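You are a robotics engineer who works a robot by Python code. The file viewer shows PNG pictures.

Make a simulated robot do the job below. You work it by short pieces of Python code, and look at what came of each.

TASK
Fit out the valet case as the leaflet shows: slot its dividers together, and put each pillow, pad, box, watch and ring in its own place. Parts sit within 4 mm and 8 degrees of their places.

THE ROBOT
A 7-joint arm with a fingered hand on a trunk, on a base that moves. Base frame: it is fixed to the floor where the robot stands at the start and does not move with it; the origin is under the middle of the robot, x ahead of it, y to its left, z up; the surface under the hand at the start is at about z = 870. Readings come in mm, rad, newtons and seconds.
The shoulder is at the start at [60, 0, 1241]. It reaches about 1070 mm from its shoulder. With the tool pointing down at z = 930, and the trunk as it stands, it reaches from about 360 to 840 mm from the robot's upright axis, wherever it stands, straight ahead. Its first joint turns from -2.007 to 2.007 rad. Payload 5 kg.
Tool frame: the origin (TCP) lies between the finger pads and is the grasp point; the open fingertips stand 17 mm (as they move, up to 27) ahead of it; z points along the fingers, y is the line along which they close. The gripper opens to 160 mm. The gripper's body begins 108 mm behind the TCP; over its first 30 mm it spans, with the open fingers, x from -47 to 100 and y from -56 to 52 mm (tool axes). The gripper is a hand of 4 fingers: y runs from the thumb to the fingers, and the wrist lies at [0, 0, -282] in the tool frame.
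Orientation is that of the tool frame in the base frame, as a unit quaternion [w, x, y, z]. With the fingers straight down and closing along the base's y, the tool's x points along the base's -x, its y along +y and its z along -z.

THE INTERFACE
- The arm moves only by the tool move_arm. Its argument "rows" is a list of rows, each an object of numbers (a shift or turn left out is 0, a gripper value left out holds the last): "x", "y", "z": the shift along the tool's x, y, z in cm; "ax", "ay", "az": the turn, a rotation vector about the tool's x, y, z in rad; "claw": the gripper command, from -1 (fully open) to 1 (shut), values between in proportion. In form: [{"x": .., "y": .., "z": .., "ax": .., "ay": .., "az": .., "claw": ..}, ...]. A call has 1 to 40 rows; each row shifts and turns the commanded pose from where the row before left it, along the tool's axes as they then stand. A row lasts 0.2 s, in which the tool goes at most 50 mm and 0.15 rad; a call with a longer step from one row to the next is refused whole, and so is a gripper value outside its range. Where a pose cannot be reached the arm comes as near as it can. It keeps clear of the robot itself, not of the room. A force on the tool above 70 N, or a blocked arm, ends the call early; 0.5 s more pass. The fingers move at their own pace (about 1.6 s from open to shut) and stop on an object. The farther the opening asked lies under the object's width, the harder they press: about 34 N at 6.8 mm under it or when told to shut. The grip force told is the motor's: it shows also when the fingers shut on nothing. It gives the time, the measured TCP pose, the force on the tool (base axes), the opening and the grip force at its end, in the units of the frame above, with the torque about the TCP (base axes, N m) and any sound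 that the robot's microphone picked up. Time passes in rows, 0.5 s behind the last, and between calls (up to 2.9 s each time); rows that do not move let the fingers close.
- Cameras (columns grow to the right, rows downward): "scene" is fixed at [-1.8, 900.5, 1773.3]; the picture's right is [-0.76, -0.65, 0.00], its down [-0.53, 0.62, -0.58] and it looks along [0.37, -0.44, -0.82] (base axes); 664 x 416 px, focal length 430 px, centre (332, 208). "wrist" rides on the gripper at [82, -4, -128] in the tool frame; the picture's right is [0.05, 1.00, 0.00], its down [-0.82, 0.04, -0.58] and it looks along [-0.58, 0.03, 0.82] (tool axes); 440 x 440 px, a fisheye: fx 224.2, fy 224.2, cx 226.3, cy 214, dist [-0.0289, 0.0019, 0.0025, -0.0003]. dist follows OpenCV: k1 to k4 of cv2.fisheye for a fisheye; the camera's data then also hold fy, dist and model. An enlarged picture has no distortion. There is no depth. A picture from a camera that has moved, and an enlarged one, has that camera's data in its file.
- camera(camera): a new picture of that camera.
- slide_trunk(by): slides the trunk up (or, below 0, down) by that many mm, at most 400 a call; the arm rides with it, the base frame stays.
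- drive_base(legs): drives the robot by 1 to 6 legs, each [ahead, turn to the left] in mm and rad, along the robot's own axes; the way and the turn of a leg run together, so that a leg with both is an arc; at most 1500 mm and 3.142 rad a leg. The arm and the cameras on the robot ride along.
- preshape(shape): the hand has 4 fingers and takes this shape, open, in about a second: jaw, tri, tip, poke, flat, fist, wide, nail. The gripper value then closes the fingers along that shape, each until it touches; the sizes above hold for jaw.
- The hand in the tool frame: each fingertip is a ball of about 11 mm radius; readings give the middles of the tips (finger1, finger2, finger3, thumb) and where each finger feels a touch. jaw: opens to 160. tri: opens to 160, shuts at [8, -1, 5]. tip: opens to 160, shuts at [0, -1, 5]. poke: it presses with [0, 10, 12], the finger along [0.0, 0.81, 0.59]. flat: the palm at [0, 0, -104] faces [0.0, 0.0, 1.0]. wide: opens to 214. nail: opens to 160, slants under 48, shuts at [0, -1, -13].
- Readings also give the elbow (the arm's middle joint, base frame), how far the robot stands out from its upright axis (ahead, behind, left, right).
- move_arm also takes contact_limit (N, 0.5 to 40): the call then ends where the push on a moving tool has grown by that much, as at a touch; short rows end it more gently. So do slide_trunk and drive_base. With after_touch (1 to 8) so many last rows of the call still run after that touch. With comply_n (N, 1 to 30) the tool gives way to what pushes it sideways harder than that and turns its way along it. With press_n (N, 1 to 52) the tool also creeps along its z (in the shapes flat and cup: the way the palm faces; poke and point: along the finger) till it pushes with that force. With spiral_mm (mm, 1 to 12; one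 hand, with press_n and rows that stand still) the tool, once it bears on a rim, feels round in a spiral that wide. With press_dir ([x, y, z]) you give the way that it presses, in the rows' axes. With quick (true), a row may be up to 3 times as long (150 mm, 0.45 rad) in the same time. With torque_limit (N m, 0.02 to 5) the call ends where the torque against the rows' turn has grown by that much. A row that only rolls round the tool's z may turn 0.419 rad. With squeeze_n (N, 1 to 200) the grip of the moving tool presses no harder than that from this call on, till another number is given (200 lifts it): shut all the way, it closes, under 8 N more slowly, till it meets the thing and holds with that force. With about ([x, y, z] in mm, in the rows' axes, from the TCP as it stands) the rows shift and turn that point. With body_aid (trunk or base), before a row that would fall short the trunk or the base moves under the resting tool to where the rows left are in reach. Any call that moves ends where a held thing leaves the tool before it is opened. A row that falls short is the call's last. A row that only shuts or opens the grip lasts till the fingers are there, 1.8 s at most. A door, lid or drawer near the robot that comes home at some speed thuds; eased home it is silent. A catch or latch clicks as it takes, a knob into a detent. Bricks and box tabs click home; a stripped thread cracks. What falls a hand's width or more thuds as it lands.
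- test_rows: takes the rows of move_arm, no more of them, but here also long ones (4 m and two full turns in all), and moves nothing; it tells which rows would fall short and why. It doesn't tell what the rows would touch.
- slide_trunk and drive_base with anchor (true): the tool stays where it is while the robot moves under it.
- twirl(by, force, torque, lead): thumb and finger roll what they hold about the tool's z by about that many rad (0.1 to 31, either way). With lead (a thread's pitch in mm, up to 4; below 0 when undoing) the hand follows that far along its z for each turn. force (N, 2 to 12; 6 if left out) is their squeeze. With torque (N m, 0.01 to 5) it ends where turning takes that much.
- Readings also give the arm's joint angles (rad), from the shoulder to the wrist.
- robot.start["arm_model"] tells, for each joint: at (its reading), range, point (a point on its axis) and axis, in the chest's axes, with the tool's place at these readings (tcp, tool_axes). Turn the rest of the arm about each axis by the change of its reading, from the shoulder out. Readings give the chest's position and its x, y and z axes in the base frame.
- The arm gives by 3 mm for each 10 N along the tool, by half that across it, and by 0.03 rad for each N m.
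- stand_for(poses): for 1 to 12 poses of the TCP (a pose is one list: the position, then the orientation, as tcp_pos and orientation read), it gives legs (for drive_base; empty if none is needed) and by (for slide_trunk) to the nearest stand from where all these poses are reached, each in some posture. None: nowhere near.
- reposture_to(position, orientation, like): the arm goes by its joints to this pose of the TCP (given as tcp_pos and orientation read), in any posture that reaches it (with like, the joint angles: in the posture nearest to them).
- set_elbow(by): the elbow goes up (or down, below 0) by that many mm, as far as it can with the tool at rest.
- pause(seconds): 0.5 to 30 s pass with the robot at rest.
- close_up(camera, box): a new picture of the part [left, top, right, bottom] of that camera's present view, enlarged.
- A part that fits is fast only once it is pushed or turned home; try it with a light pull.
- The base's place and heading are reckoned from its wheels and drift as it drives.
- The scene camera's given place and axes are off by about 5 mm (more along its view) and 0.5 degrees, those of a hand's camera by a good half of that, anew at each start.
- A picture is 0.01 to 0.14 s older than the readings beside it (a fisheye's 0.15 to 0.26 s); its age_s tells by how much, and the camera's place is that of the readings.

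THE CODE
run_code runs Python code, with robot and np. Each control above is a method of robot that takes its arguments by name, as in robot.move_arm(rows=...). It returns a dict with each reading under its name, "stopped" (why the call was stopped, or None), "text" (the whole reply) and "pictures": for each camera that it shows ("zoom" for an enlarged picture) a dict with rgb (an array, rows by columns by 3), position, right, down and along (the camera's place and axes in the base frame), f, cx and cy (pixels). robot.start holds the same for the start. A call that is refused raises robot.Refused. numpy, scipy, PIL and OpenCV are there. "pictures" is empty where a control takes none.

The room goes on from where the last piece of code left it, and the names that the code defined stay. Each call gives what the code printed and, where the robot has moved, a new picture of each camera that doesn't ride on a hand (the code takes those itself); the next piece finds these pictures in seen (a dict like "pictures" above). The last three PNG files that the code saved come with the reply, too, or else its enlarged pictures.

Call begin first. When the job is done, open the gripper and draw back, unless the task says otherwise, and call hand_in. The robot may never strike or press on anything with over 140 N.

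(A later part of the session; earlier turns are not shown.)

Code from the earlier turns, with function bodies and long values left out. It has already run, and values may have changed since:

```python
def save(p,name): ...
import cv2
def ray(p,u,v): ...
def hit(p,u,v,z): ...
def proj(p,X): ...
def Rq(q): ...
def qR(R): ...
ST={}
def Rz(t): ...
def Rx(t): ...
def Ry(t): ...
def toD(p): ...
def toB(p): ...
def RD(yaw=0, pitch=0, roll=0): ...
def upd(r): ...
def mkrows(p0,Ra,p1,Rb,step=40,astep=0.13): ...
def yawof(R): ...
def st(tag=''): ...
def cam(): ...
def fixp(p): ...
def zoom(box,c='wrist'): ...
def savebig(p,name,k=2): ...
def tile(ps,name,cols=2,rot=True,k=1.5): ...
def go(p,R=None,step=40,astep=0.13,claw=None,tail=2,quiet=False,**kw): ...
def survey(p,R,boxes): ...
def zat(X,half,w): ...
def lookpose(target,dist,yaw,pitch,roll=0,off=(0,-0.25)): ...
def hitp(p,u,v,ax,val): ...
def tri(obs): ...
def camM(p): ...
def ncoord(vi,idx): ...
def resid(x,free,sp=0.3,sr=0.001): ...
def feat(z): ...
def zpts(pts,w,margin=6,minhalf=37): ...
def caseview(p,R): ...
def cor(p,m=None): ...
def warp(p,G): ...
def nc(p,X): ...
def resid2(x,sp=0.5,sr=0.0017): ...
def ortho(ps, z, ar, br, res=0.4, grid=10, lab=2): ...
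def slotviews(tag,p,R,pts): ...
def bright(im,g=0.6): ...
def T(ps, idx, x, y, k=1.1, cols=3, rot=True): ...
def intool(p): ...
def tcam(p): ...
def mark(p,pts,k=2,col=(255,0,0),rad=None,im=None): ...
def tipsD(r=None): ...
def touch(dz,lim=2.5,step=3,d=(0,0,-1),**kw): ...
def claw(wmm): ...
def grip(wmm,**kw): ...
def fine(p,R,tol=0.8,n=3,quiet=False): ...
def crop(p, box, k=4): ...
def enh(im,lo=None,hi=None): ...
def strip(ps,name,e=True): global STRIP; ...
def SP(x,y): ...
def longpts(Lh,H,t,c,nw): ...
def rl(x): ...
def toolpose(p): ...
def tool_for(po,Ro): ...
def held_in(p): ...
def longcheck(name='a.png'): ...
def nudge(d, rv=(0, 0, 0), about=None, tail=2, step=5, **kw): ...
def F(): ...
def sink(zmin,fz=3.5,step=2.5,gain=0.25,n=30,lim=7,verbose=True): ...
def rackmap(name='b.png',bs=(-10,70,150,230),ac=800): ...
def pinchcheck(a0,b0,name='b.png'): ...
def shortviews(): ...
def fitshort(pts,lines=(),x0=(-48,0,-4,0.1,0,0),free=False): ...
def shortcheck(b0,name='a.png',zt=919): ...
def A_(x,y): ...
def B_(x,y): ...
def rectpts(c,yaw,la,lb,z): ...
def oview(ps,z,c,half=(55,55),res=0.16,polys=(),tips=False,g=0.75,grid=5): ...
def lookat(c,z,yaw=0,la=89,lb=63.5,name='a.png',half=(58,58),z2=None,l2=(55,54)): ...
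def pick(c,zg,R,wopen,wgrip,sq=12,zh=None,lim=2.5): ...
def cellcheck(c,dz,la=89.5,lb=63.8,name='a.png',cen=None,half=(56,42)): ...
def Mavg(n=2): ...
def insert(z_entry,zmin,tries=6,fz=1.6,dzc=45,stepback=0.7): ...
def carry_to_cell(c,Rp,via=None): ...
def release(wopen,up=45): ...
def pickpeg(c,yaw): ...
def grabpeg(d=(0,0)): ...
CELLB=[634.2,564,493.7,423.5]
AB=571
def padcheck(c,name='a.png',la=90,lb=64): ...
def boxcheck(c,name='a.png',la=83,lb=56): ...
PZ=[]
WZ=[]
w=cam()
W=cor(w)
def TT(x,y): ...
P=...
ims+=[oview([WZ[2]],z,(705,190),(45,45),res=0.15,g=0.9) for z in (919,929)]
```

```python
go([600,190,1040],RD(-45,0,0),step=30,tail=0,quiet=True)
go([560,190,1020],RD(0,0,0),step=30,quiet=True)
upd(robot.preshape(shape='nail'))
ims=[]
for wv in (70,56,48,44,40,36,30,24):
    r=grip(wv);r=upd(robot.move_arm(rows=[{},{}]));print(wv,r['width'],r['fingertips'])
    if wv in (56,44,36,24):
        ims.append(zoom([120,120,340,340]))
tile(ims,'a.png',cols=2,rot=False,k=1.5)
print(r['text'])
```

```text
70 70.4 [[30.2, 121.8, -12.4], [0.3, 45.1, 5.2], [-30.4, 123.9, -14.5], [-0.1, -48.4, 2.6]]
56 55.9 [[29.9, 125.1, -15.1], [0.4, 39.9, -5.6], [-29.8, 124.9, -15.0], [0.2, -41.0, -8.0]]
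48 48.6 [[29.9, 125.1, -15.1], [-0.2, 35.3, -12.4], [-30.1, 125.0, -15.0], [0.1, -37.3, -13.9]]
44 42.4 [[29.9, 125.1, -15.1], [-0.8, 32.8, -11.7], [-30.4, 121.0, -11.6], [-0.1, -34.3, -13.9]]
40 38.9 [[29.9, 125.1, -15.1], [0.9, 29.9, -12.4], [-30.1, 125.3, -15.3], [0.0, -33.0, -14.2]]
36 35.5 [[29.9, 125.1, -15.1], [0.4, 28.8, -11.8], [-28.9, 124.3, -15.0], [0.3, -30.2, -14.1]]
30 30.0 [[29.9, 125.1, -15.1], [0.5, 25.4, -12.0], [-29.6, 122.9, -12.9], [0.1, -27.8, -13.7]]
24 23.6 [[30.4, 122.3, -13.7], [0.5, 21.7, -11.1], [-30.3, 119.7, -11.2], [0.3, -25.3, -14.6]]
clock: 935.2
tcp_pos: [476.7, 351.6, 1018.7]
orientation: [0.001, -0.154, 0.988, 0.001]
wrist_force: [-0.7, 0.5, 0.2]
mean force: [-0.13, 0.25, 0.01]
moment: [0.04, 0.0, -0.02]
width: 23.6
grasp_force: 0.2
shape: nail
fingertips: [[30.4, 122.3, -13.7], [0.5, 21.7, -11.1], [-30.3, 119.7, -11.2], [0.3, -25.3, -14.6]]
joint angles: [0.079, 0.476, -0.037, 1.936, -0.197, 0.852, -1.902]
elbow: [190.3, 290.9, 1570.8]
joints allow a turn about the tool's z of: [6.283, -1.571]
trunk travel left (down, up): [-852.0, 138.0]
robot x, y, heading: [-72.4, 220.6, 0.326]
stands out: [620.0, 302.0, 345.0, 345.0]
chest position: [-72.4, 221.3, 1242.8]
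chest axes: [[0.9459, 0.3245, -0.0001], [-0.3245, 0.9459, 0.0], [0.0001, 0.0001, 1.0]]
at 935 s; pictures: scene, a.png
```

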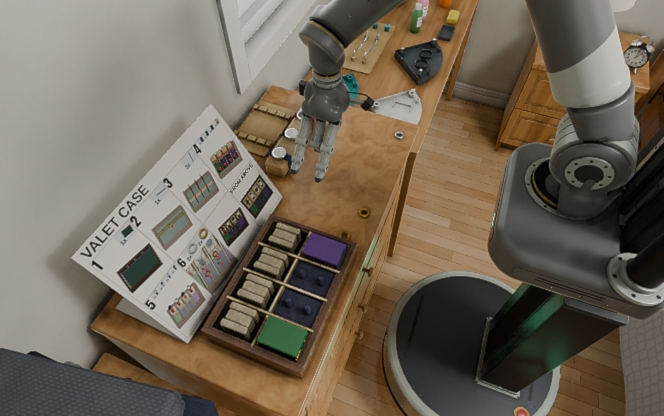

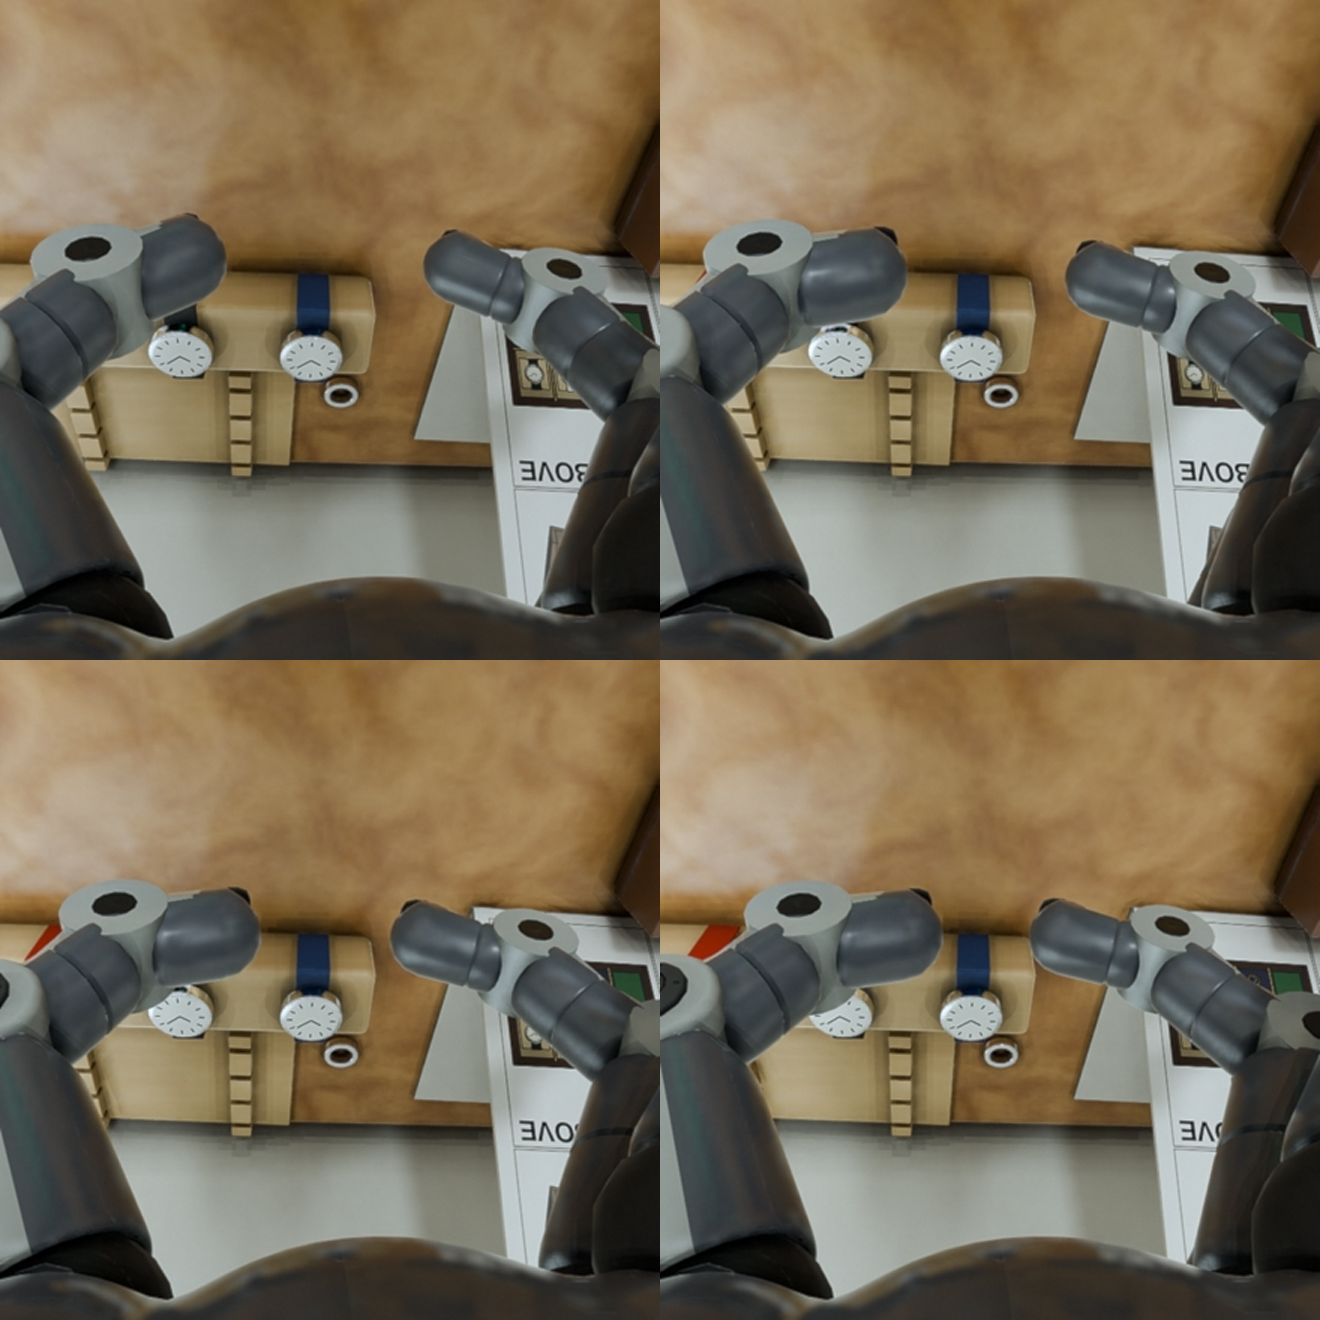

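```python
r=grip(44);r=upd(robot.move_arm(rows=[{},{}]));print(r['width'],r['fingertips'])
zA=zoom([120,150,230,260]);zB=zoom([230,150,340,260])
def tview(ps,x,yr,zr,res=0.12):
    Y=np.arange(yr[0],yr[1],res);Z=np.arange(zr[0],zr[1],res)
    gy,gz=np.meshgrid(Y,Z);G=np.dstack([np.full_like(gy,x),gy,gz])
    out=np.zeros(gy.shape+(3,),np.uint8)
    for p in ps:
        im,m=warp(tcam(p),G);out[m]=im[m]
    for y in np.arange(np.ceil(yr[0]/10)*10,yr[1],10):
        u=int((y-yr[0])/res);cv2.line(out,(u,0),(u,8),(255,255,0),1);cv2.putText(out,'%d'%y,(u-10,20),0,0.4,(255,255,0),1)
    for z in np.arange(np.ceil(zr[0]/5)*5,zr[1],5):
        v=int((z-zr[0])/res);cv2.line(out,(0,v),(8,v),(255,255,0),1);cv2.putText(out,'%d'%z,(10,v+4),0,0.4,(255,255,0),1)
    return out
ims=[tview([zA,zB],x,(-90,90),(-55,15)) for x in (0,12)]
tile(ims,'a.png',cols=1,rot=False,k=1)
zs=zoom([280,110,360,190],'scene');savebig(zs,'b.png',1.3)
```

```text
41.4 [[30.4, 122.3, -13.7], [0.4, 32.3, -11.5], [-29.7, 119.6, -9.8], [-0.2, -35.2, -14.0]]
at 937 s; pictures: scene, a.png, b.png
```

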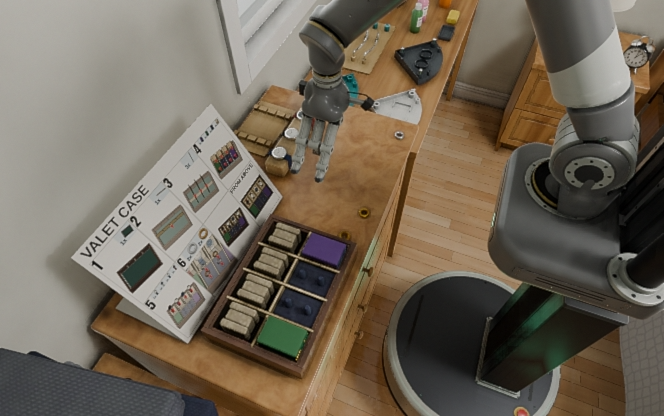

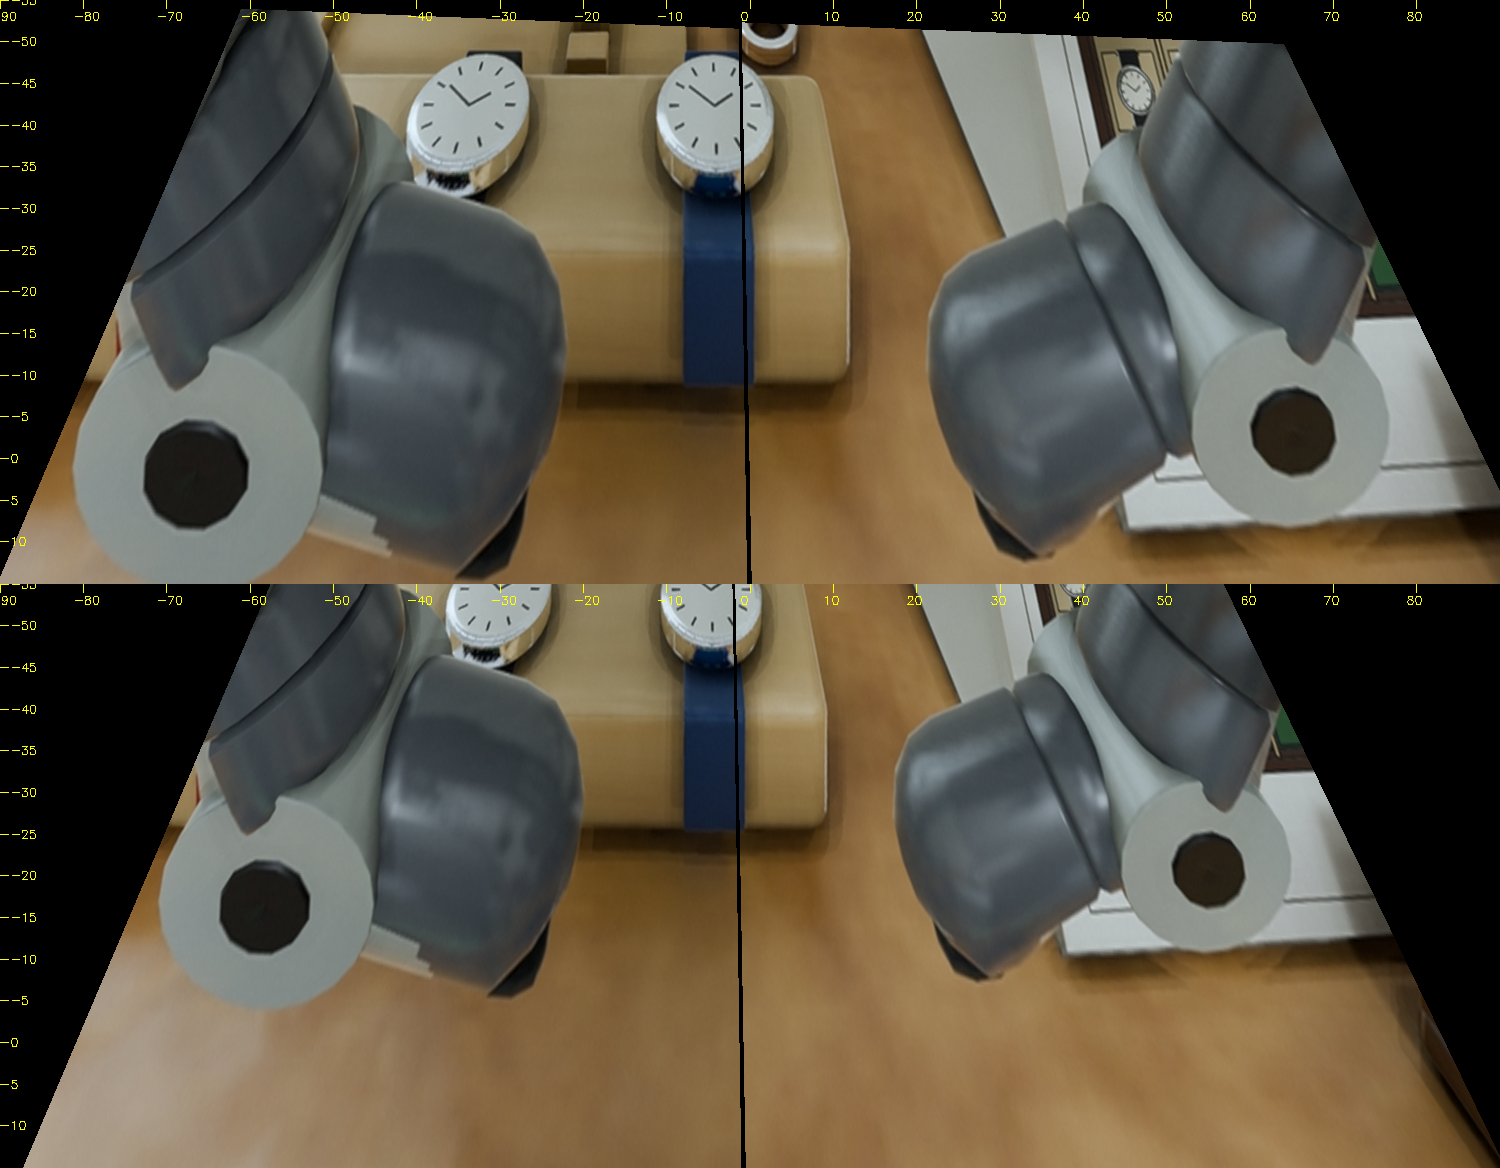

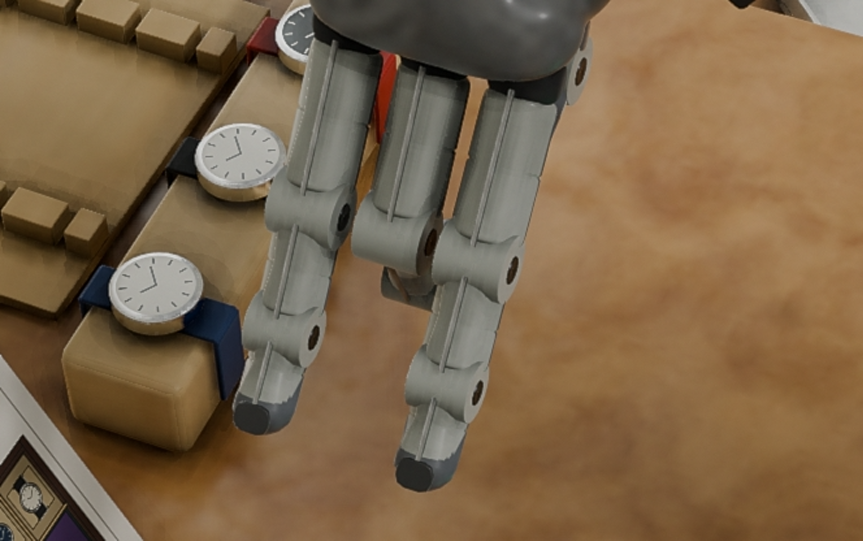

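```python
upd(robot.preshape(shape='tip'))
for wv in (100,74,68,61,57,68):
    r=grip(wv);print(wv,r['width'],r['fingertips'])
Rw=RD(-90,0,-3)
go([540,400,1040],RD(-45,0,0),step=30,quiet=True,tail=0)
go([571,CELLB[0],1030],Rw,step=30,quiet=True)
go([571,CELLB[0],985],Rw,step=10,tail=3)
print(tipsD().round(1))
w=cam();savebig(w,'a.png',2)
zs=zoom([150,200,290,340],'scene');savebig(zs,'b.png',1.3)
```

```text
100 99.6 [[29.4, 116.1, -7.5], [1.5, 60.0, 7.2], [-29.9, 120.9, -12.0], [-0.2, -62.0, 4.5]]
74 73.8 [[29.6, 124.2, -14.2], [-0.2, 47.2, 6.0], [-29.1, 123.6, -15.0], [0.0, -49.8, 4.2]]
68 67.8 [[30.3, 123.8, -15.2], [-0.2, 44.3, 5.8], [-29.7, 125.2, -14.7], [0.3, -46.9, 3.8]]
61 60.9 [[30.2, 125.6, -15.0], [-0.1, 40.7, 6.1], [-29.7, 124.5, -15.1], [-0.2, -43.0, 2.8]]
57 55.4 [[29.8, 124.6, -15.3], [0.2, 39.0, 6.2], [-29.7, 124.5, -15.1], [0.2, -41.5, 3.5]]
68 67.2 [[29.8, 124.6, -15.3], [0.5, 43.9, 6.0], [-29.7, 124.5, -15.1], [0.2, -47.7, 3.8]]
 p [574.1 635.7 984.4] yaw -90.0 z [ 0.055  0.003 -0.998] F [ 0.1 -0.1  0.3] w 67.3 g 0.0 stop None
[[ 697.7  665.4 1006.6]
 [ 618.3  636.2  980.8]
 [ 697.6  605.9 1006.2]
 [ 526.7  636.   978. ]]
at 952 s; pictures: scene, a.png, b.png
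```

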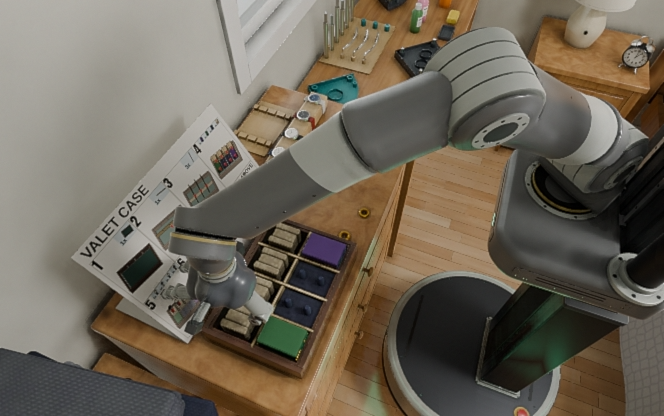

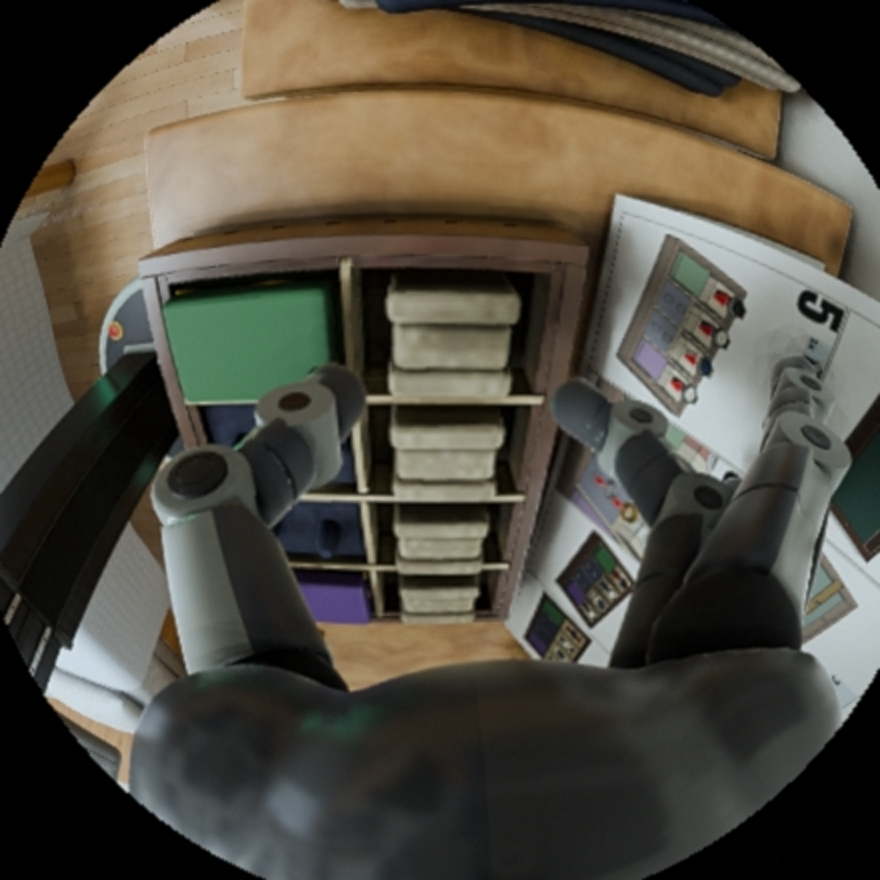

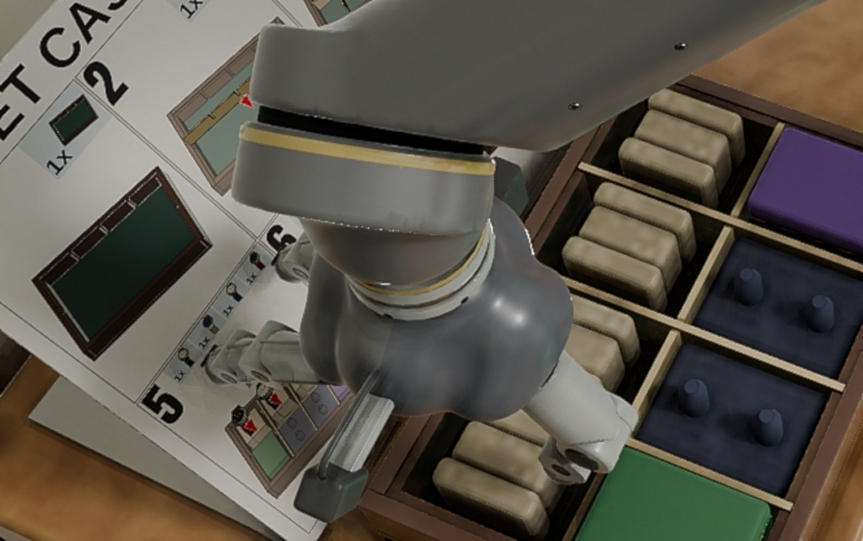

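```python
LF=[]
X0=np.array([661+0.61*(955-870),655,955.])
w=cam();LF.append(zat(X0,45,cor(w)))
go([560,560,1000],Rw,step=15,tail=3)
w=cam();LF.append(zat(X0,45,cor(w)))
go([530,640,1040],RD(-20,0,0),step=15,tail=3)
w=cam();LF.append(zat(X0,35,cor(w)))
def leafview(p,a0=661,s=0.61,br=(600,705),zr=(890,1000),res=0.25):
    B=np.arange(br[1],br[0],-res);Z=np.arange(zr[1],zr[0],-res*0.854)
    gb,gz=np.meshgrid(B,Z);G=np.dstack([a0+s*(gz-870),gb,gz])
    im,m=warp(cor(p),G);im=im.copy();im[~m]=0;return im
ims=[leafview(p) for p in LF]
ims.append((0.5*ims[1]+0.5*ims[2]).astype(np.uint8))
tile(ims,'a.png',cols=4,rot=False,k=1)
```

```text
p [ 556.7  561.5 1000.4] yaw -90.1 z [ 0.049  0.001 -0.999] F [ 0.5 -0.1  0. ] w 67.3 g 0.1 stop None
 p [ 531.7  640.5 1039.1] yaw -20.1 z [-0.001  0.003 -1.   ] F [-0.3 -0.2  0.6] w 67.3 g 0.1 stop None
at 957 s; pictures: scene, a.png
```

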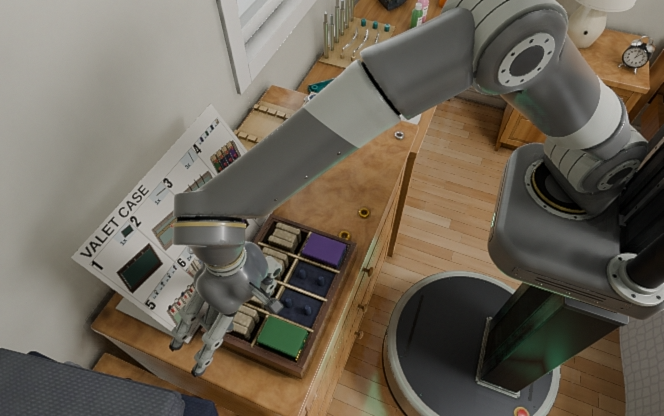

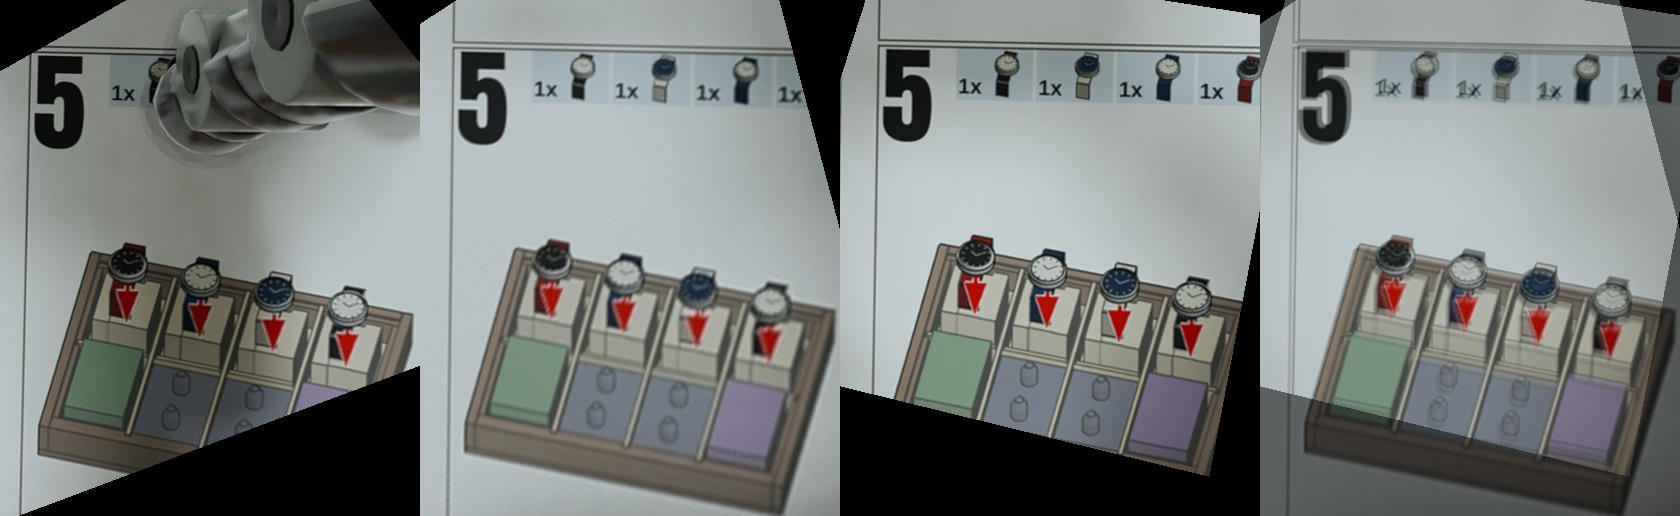

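```python
go([540,400,1040],RD(-60,0,0),step=35,quiet=True,tail=0)
go([600,200,1030],Rw,step=35,quiet=True,tail=0)
grip(72)
def watchlook(c,zs=911.5,name='a.png',yaw=0):
    w=cam();W=cor(w)
    zz=zpts(np.vstack([rectpts(c,0,96,56,zs),rectpts(c,0,64,22,zs-35)]),W,minhalf=20)
    ims=[oview([zz],zs,c,(48,36),res=0.11,polys=[rectpts(c,yaw,61,19.5,zs)],tips=True,g=0.8,grid=2),oview([zz],zs+11,c,(48,36),res=0.11,polys=[rectpts(c,yaw,37,37,zs)],g=0.8,grid=2)]
    tile(ims,name,rot=False,k=1);print('tool',toolpose(zz)[0].round(1),'yaw',round(yawof(toolpose(zz)[1]),2))
    return zz
go([701,191,1000],Rw,step=25,quiet=True)
fine([701,191,950],Rw,tol=1.3)
zz=watchlook((701,191))
```

```text
p [701.8 189.1 949.1] yaw -89.7 z [ 0.048  0.003 -0.999] F [-0.8  0.1 -0.1] w 70.7 g 0.0 stop None
tool [701.3 190.  949.4] yaw -89.65
at 966 s; pictures: scene, a.png
```

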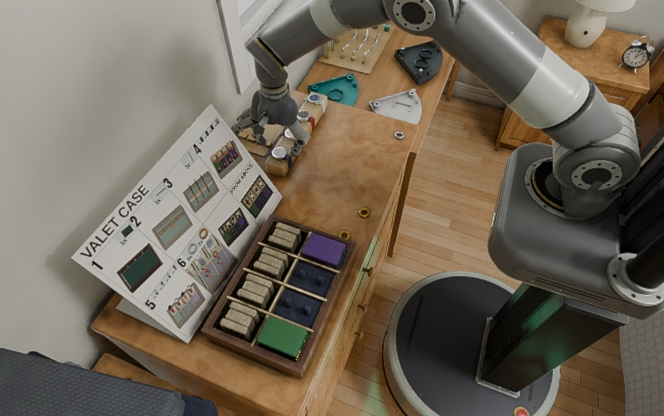

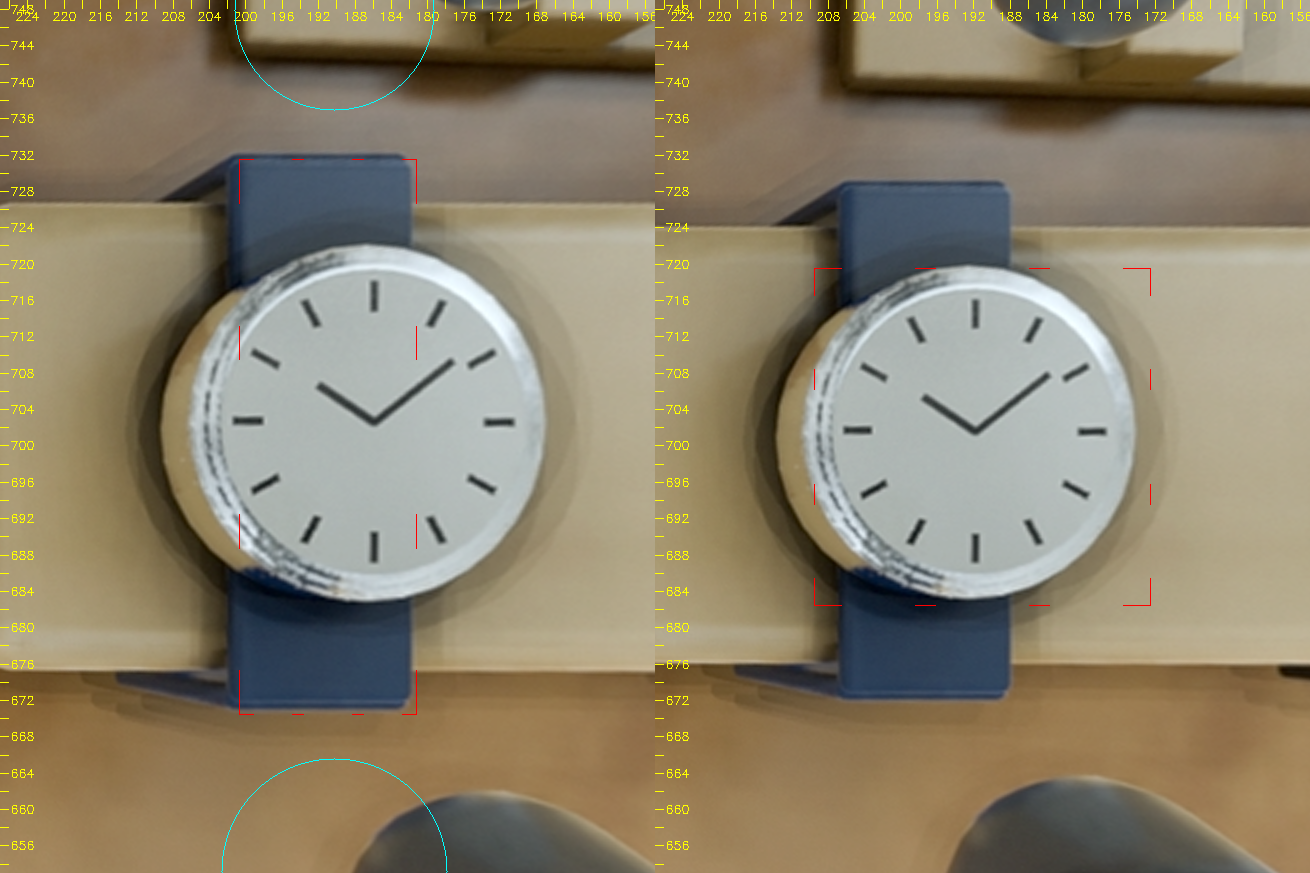

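```python
def pickwatch(c,zg=911.3,sq=10):
    fine([c[0],c[1],938],Rw,tol=1.1)
    r=touch(ST['p'][2]-zg,lim=1.8,step=3);r=upd(robot.move_arm(rows=[{},{}]));st();print('touch',r.get('touch'))
    if ST['p'][2]>zg+2.5: return False
    return True
ok=pickwatch((701.9,191.8))
zz=watchlook((701.6,191.8))
```

```text
p [702.1 192.3 937.7] yaw -90.1 z [ 0.051 -0.002 -0.999] F [-0.1 -0.   0.1] w 70.7 g 0.0 stop None
 p [703.1 190.8 912.8] yaw -90.1 z [ 0.051 -0.002 -0.999] F [-0.3 -0.1  0.1] w 70.7 g 0.0 stop None
touch None
tool [702.  191.4 911.5] yaw -90.22
at 971 s; pictures: scene, a.png
```

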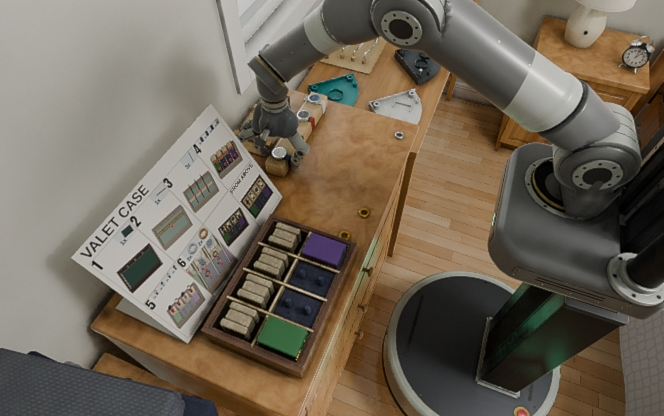

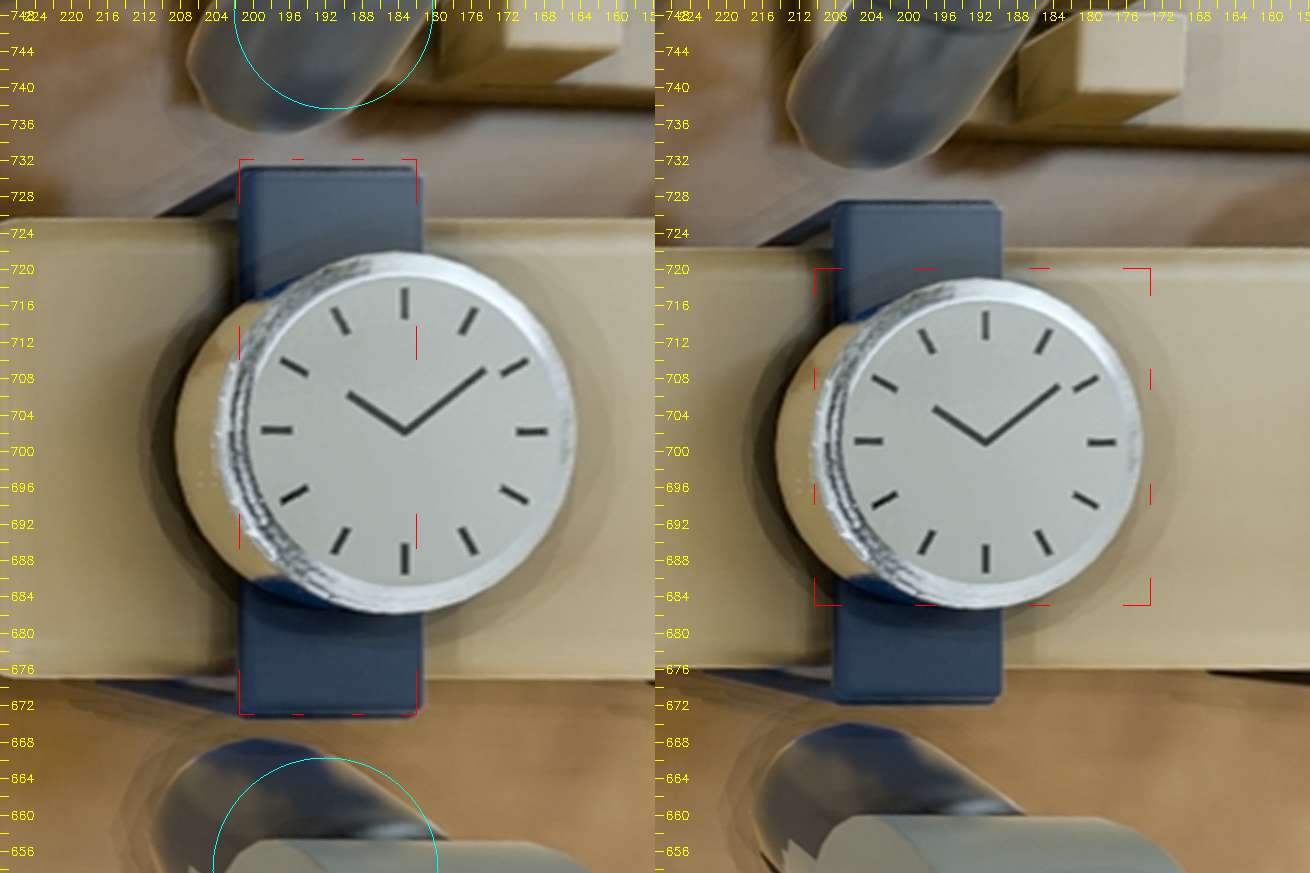

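```python
def closewatch(sq=10):
    r=upd(robot.move_arm(rows=[dict(claw=claw(65)),{},dict(claw=claw(61)),{},dict(claw=claw(54)),{},{},{}],squeeze_n=sq));st();print(r.get('touch'),r['fingertips'])
nudge([-0.6,0,0],quiet=True)
closewatch()
DZW=ST['p'][2]-911.5
nudge([0,0,8],step=2,tail=3);print(ST['r'].get('touch'))
zz=watchlook((701.2,191.6),zs=ST['p'][2]-DZW)
```

```text
p [702.  191.4 912.3] yaw -90.1 z [ 0.051 -0.002 -0.999] F [-0.1 -0.  -0.1] w 58.1 g 9.7 stop None
[None, [0.2, 30.4, 5.5], None, [0.0, -31.8, 3.7]] [[30.3, 103.7, 2.2], [-0.1, 37.2, 5.7], [-30.0, 100.3, 3.5], [0.3, -41.7, 3.4]]
 p [701.3 192.3 921.2] yaw -90.1 z [ 0.05  -0.004 -0.999] F [-0.   0.2 -0.5] w 58.1 g 9.9 stop None
[None, [-0.4, 30.7, 5.1], None, [0.5, -30.7, 3.5]]
tool [701.8 191.6 920. ] yaw -90.13
at 975 s; pictures: scene, a.png
```

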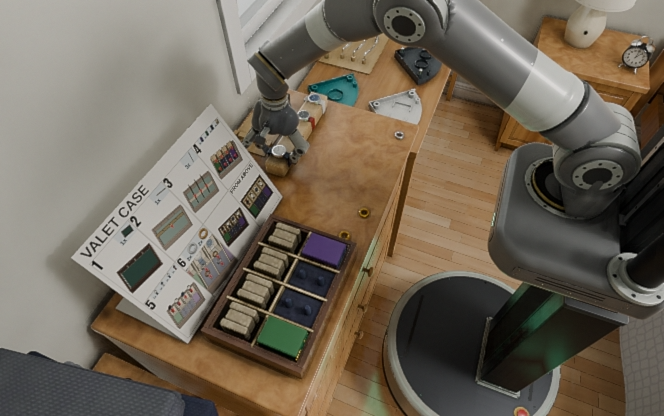

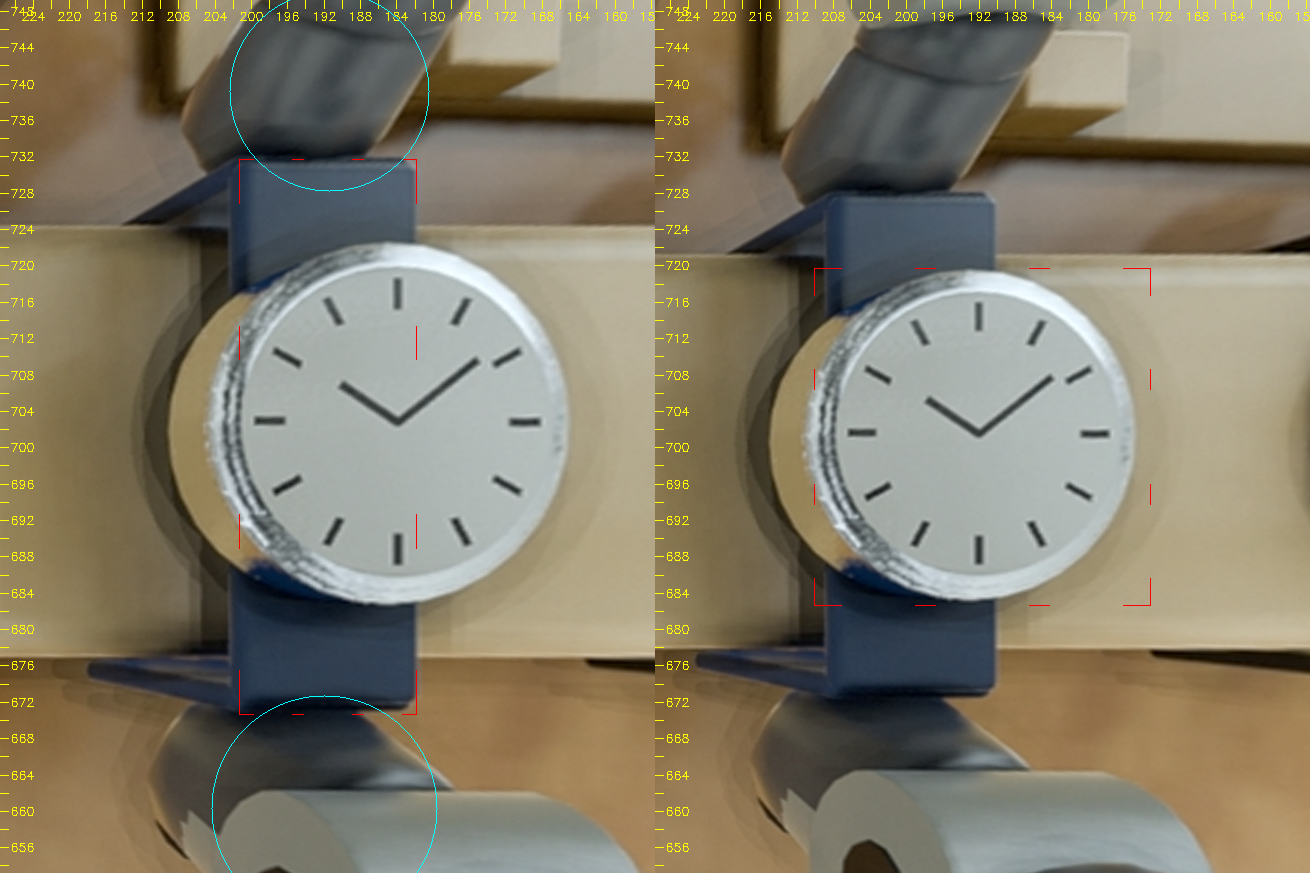

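```python
def liftwatch():
    r=go(ST['p']+[0,0,36],step=4,tail=1,contact_limit=3);print(r.get('touch'))
    if r['stopped']: return False
    go(np.r_[ST['p'][:2],1010],step=12,quiet=True);return True
def carrywatch(k,zh=985):
    go([575,min(ST['p'][1]+60,250),1010],Rw,step=20,quiet=True,tail=0)
    go([569,CELLB[k],1010],Rw,step=20,quiet=True);print(ST['r'].get('touch'))
    fine([570.5,CELLB[k],zh],Rw,tol=1.3)
def placelook(k,name='a.png',c=None,zp=930):
    c=c or (AB,CELLB[k])
    w=cam();W=cor(w);tp,R=toolpose(w);zs=tp[2]-DZW
    zz=zpts(np.vstack([rectpts(c,0,84,60,zp),rectpts(c,0,70,40,zs+11)]),W,minhalf=20)
    tp,R=toolpose(zz);zs=tp[2]-DZW
    print('tool',tp.round(1),'yaw',round(yawof(R),2),'strap top',round(zs,1),'leg bottom',round(zs-35,1))
    ims=[oview([zz],z,c,(44,34),res=0.13,polys=[rectpts(c,0,l1,l2,z)],g=0.7,grid=2) for z,l1,l2 in((zp,54,22),(zs-35,61,20),(zs,61,20))]
    tile(ims,name,cols=3,rot=False,k=1)
    return w,zz
if liftwatch():
    carrywatch(1,zh=975)
    w,zz=placelook(1);savebig(zz,'b.png',2)
```

```text
p [701.8 192.6 955.9] yaw -90.1 z [ 0.047  0.007 -0.999] F [-0.6  0.1 -1.1] w 57.9 g 10.6 stop None
[None, [0.1, 30.5, 4.7], None, [0.5, -31.2, 3.2]]
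[None, [-0.3, 30.9, 4.9], None, [0.2, -30.7, 4.3]]
 p [569.3 563.1 975.1] yaw -90.3 z [ 0.048 -0.005 -0.999] F [-0.5 -0.3 -0.7] w 57.9 g 9.2 stop None
tool [568.3 563.  976. ] yaw -90.22 strap top 975.2 leg bottom 940.2
at 988 s; pictures: scene, a.png, b.png
```

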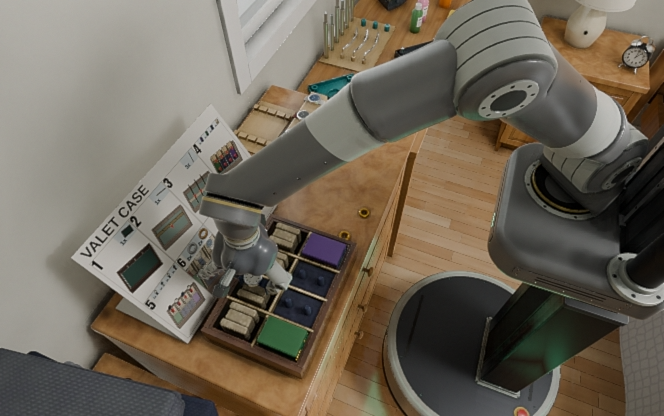

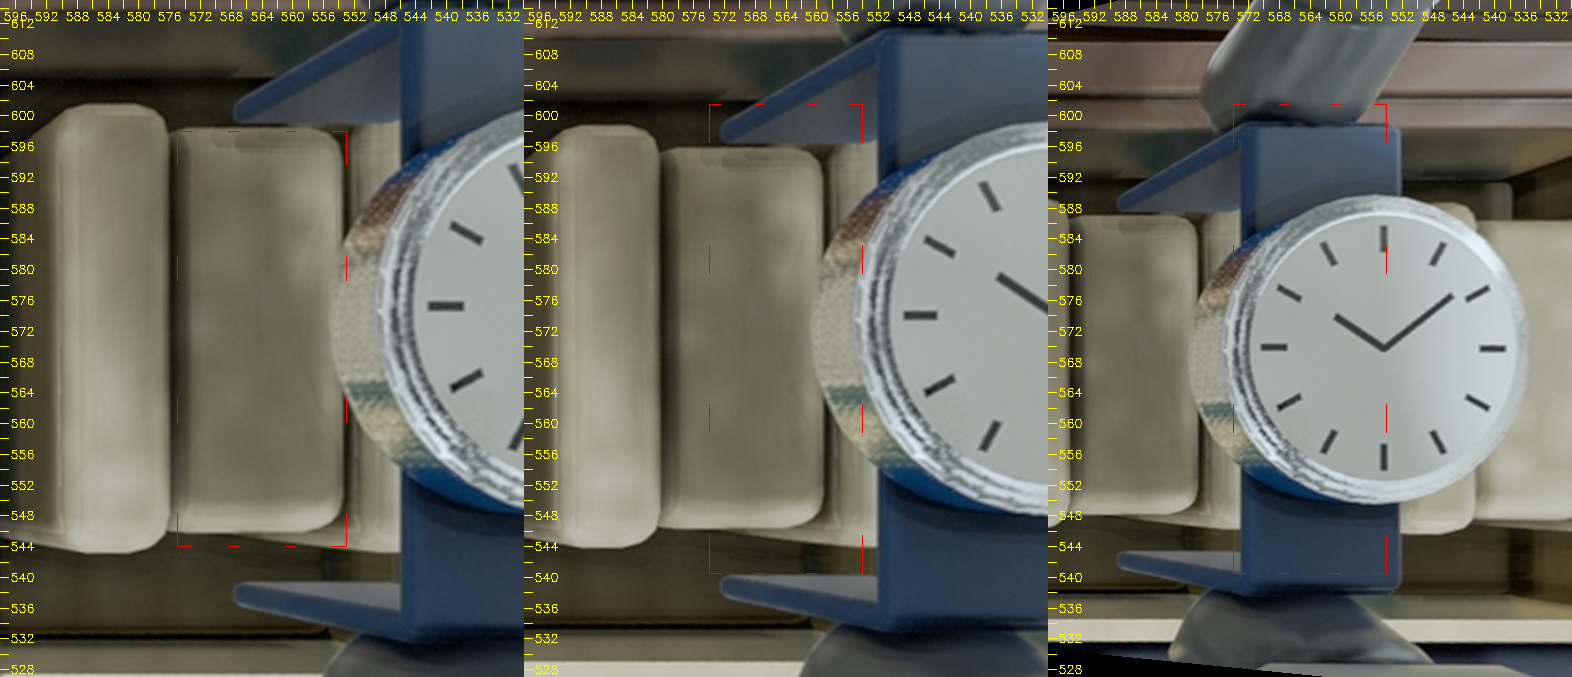

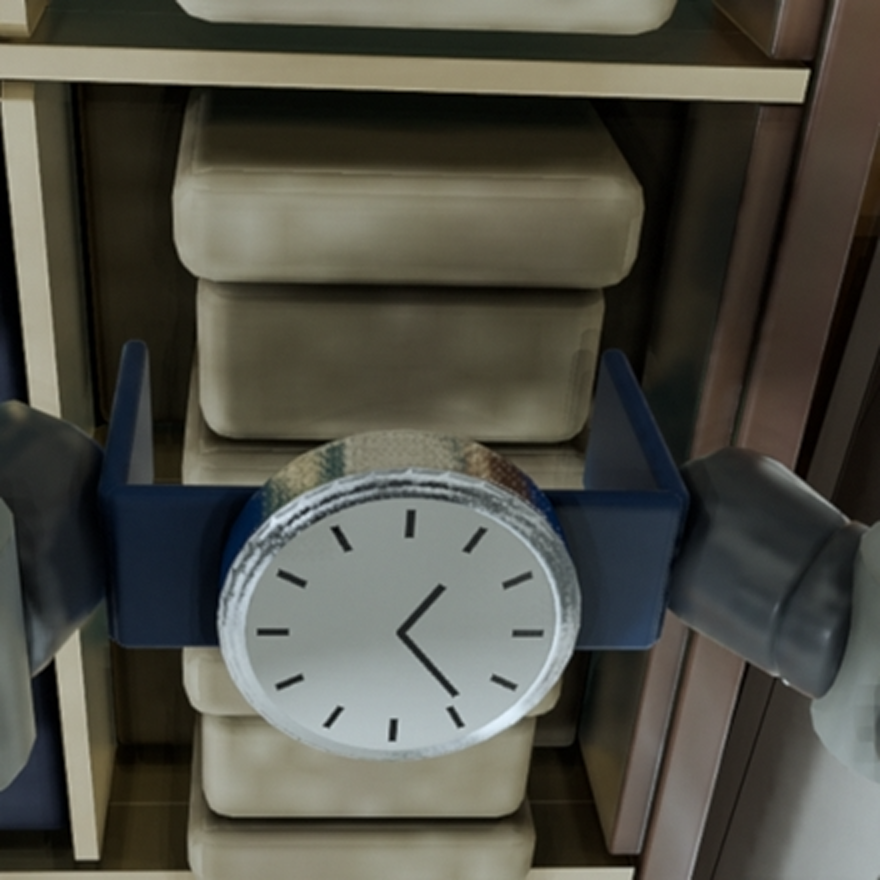

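```python
nudge([3.6,1.8,0],quiet=True)
r=touch(6.5,lim=1.5,step=2);upd(robot.move_arm(rows=[{},{},{}]));st()
w,zz=placelook(1);savebig(zz,'b.png',2)
```

```text
p [572.  565.8 967.5] yaw -90.3 z [ 0.048 -0.005 -0.999] F [ 0.1 -0.1 -0.3] w 57.9 g 9.6 stop None
tool [573.3 564.  967.3] yaw -90.26 strap top 966.5 leg bottom 931.5
at 990 s; pictures: scene, a.png, b.png
```

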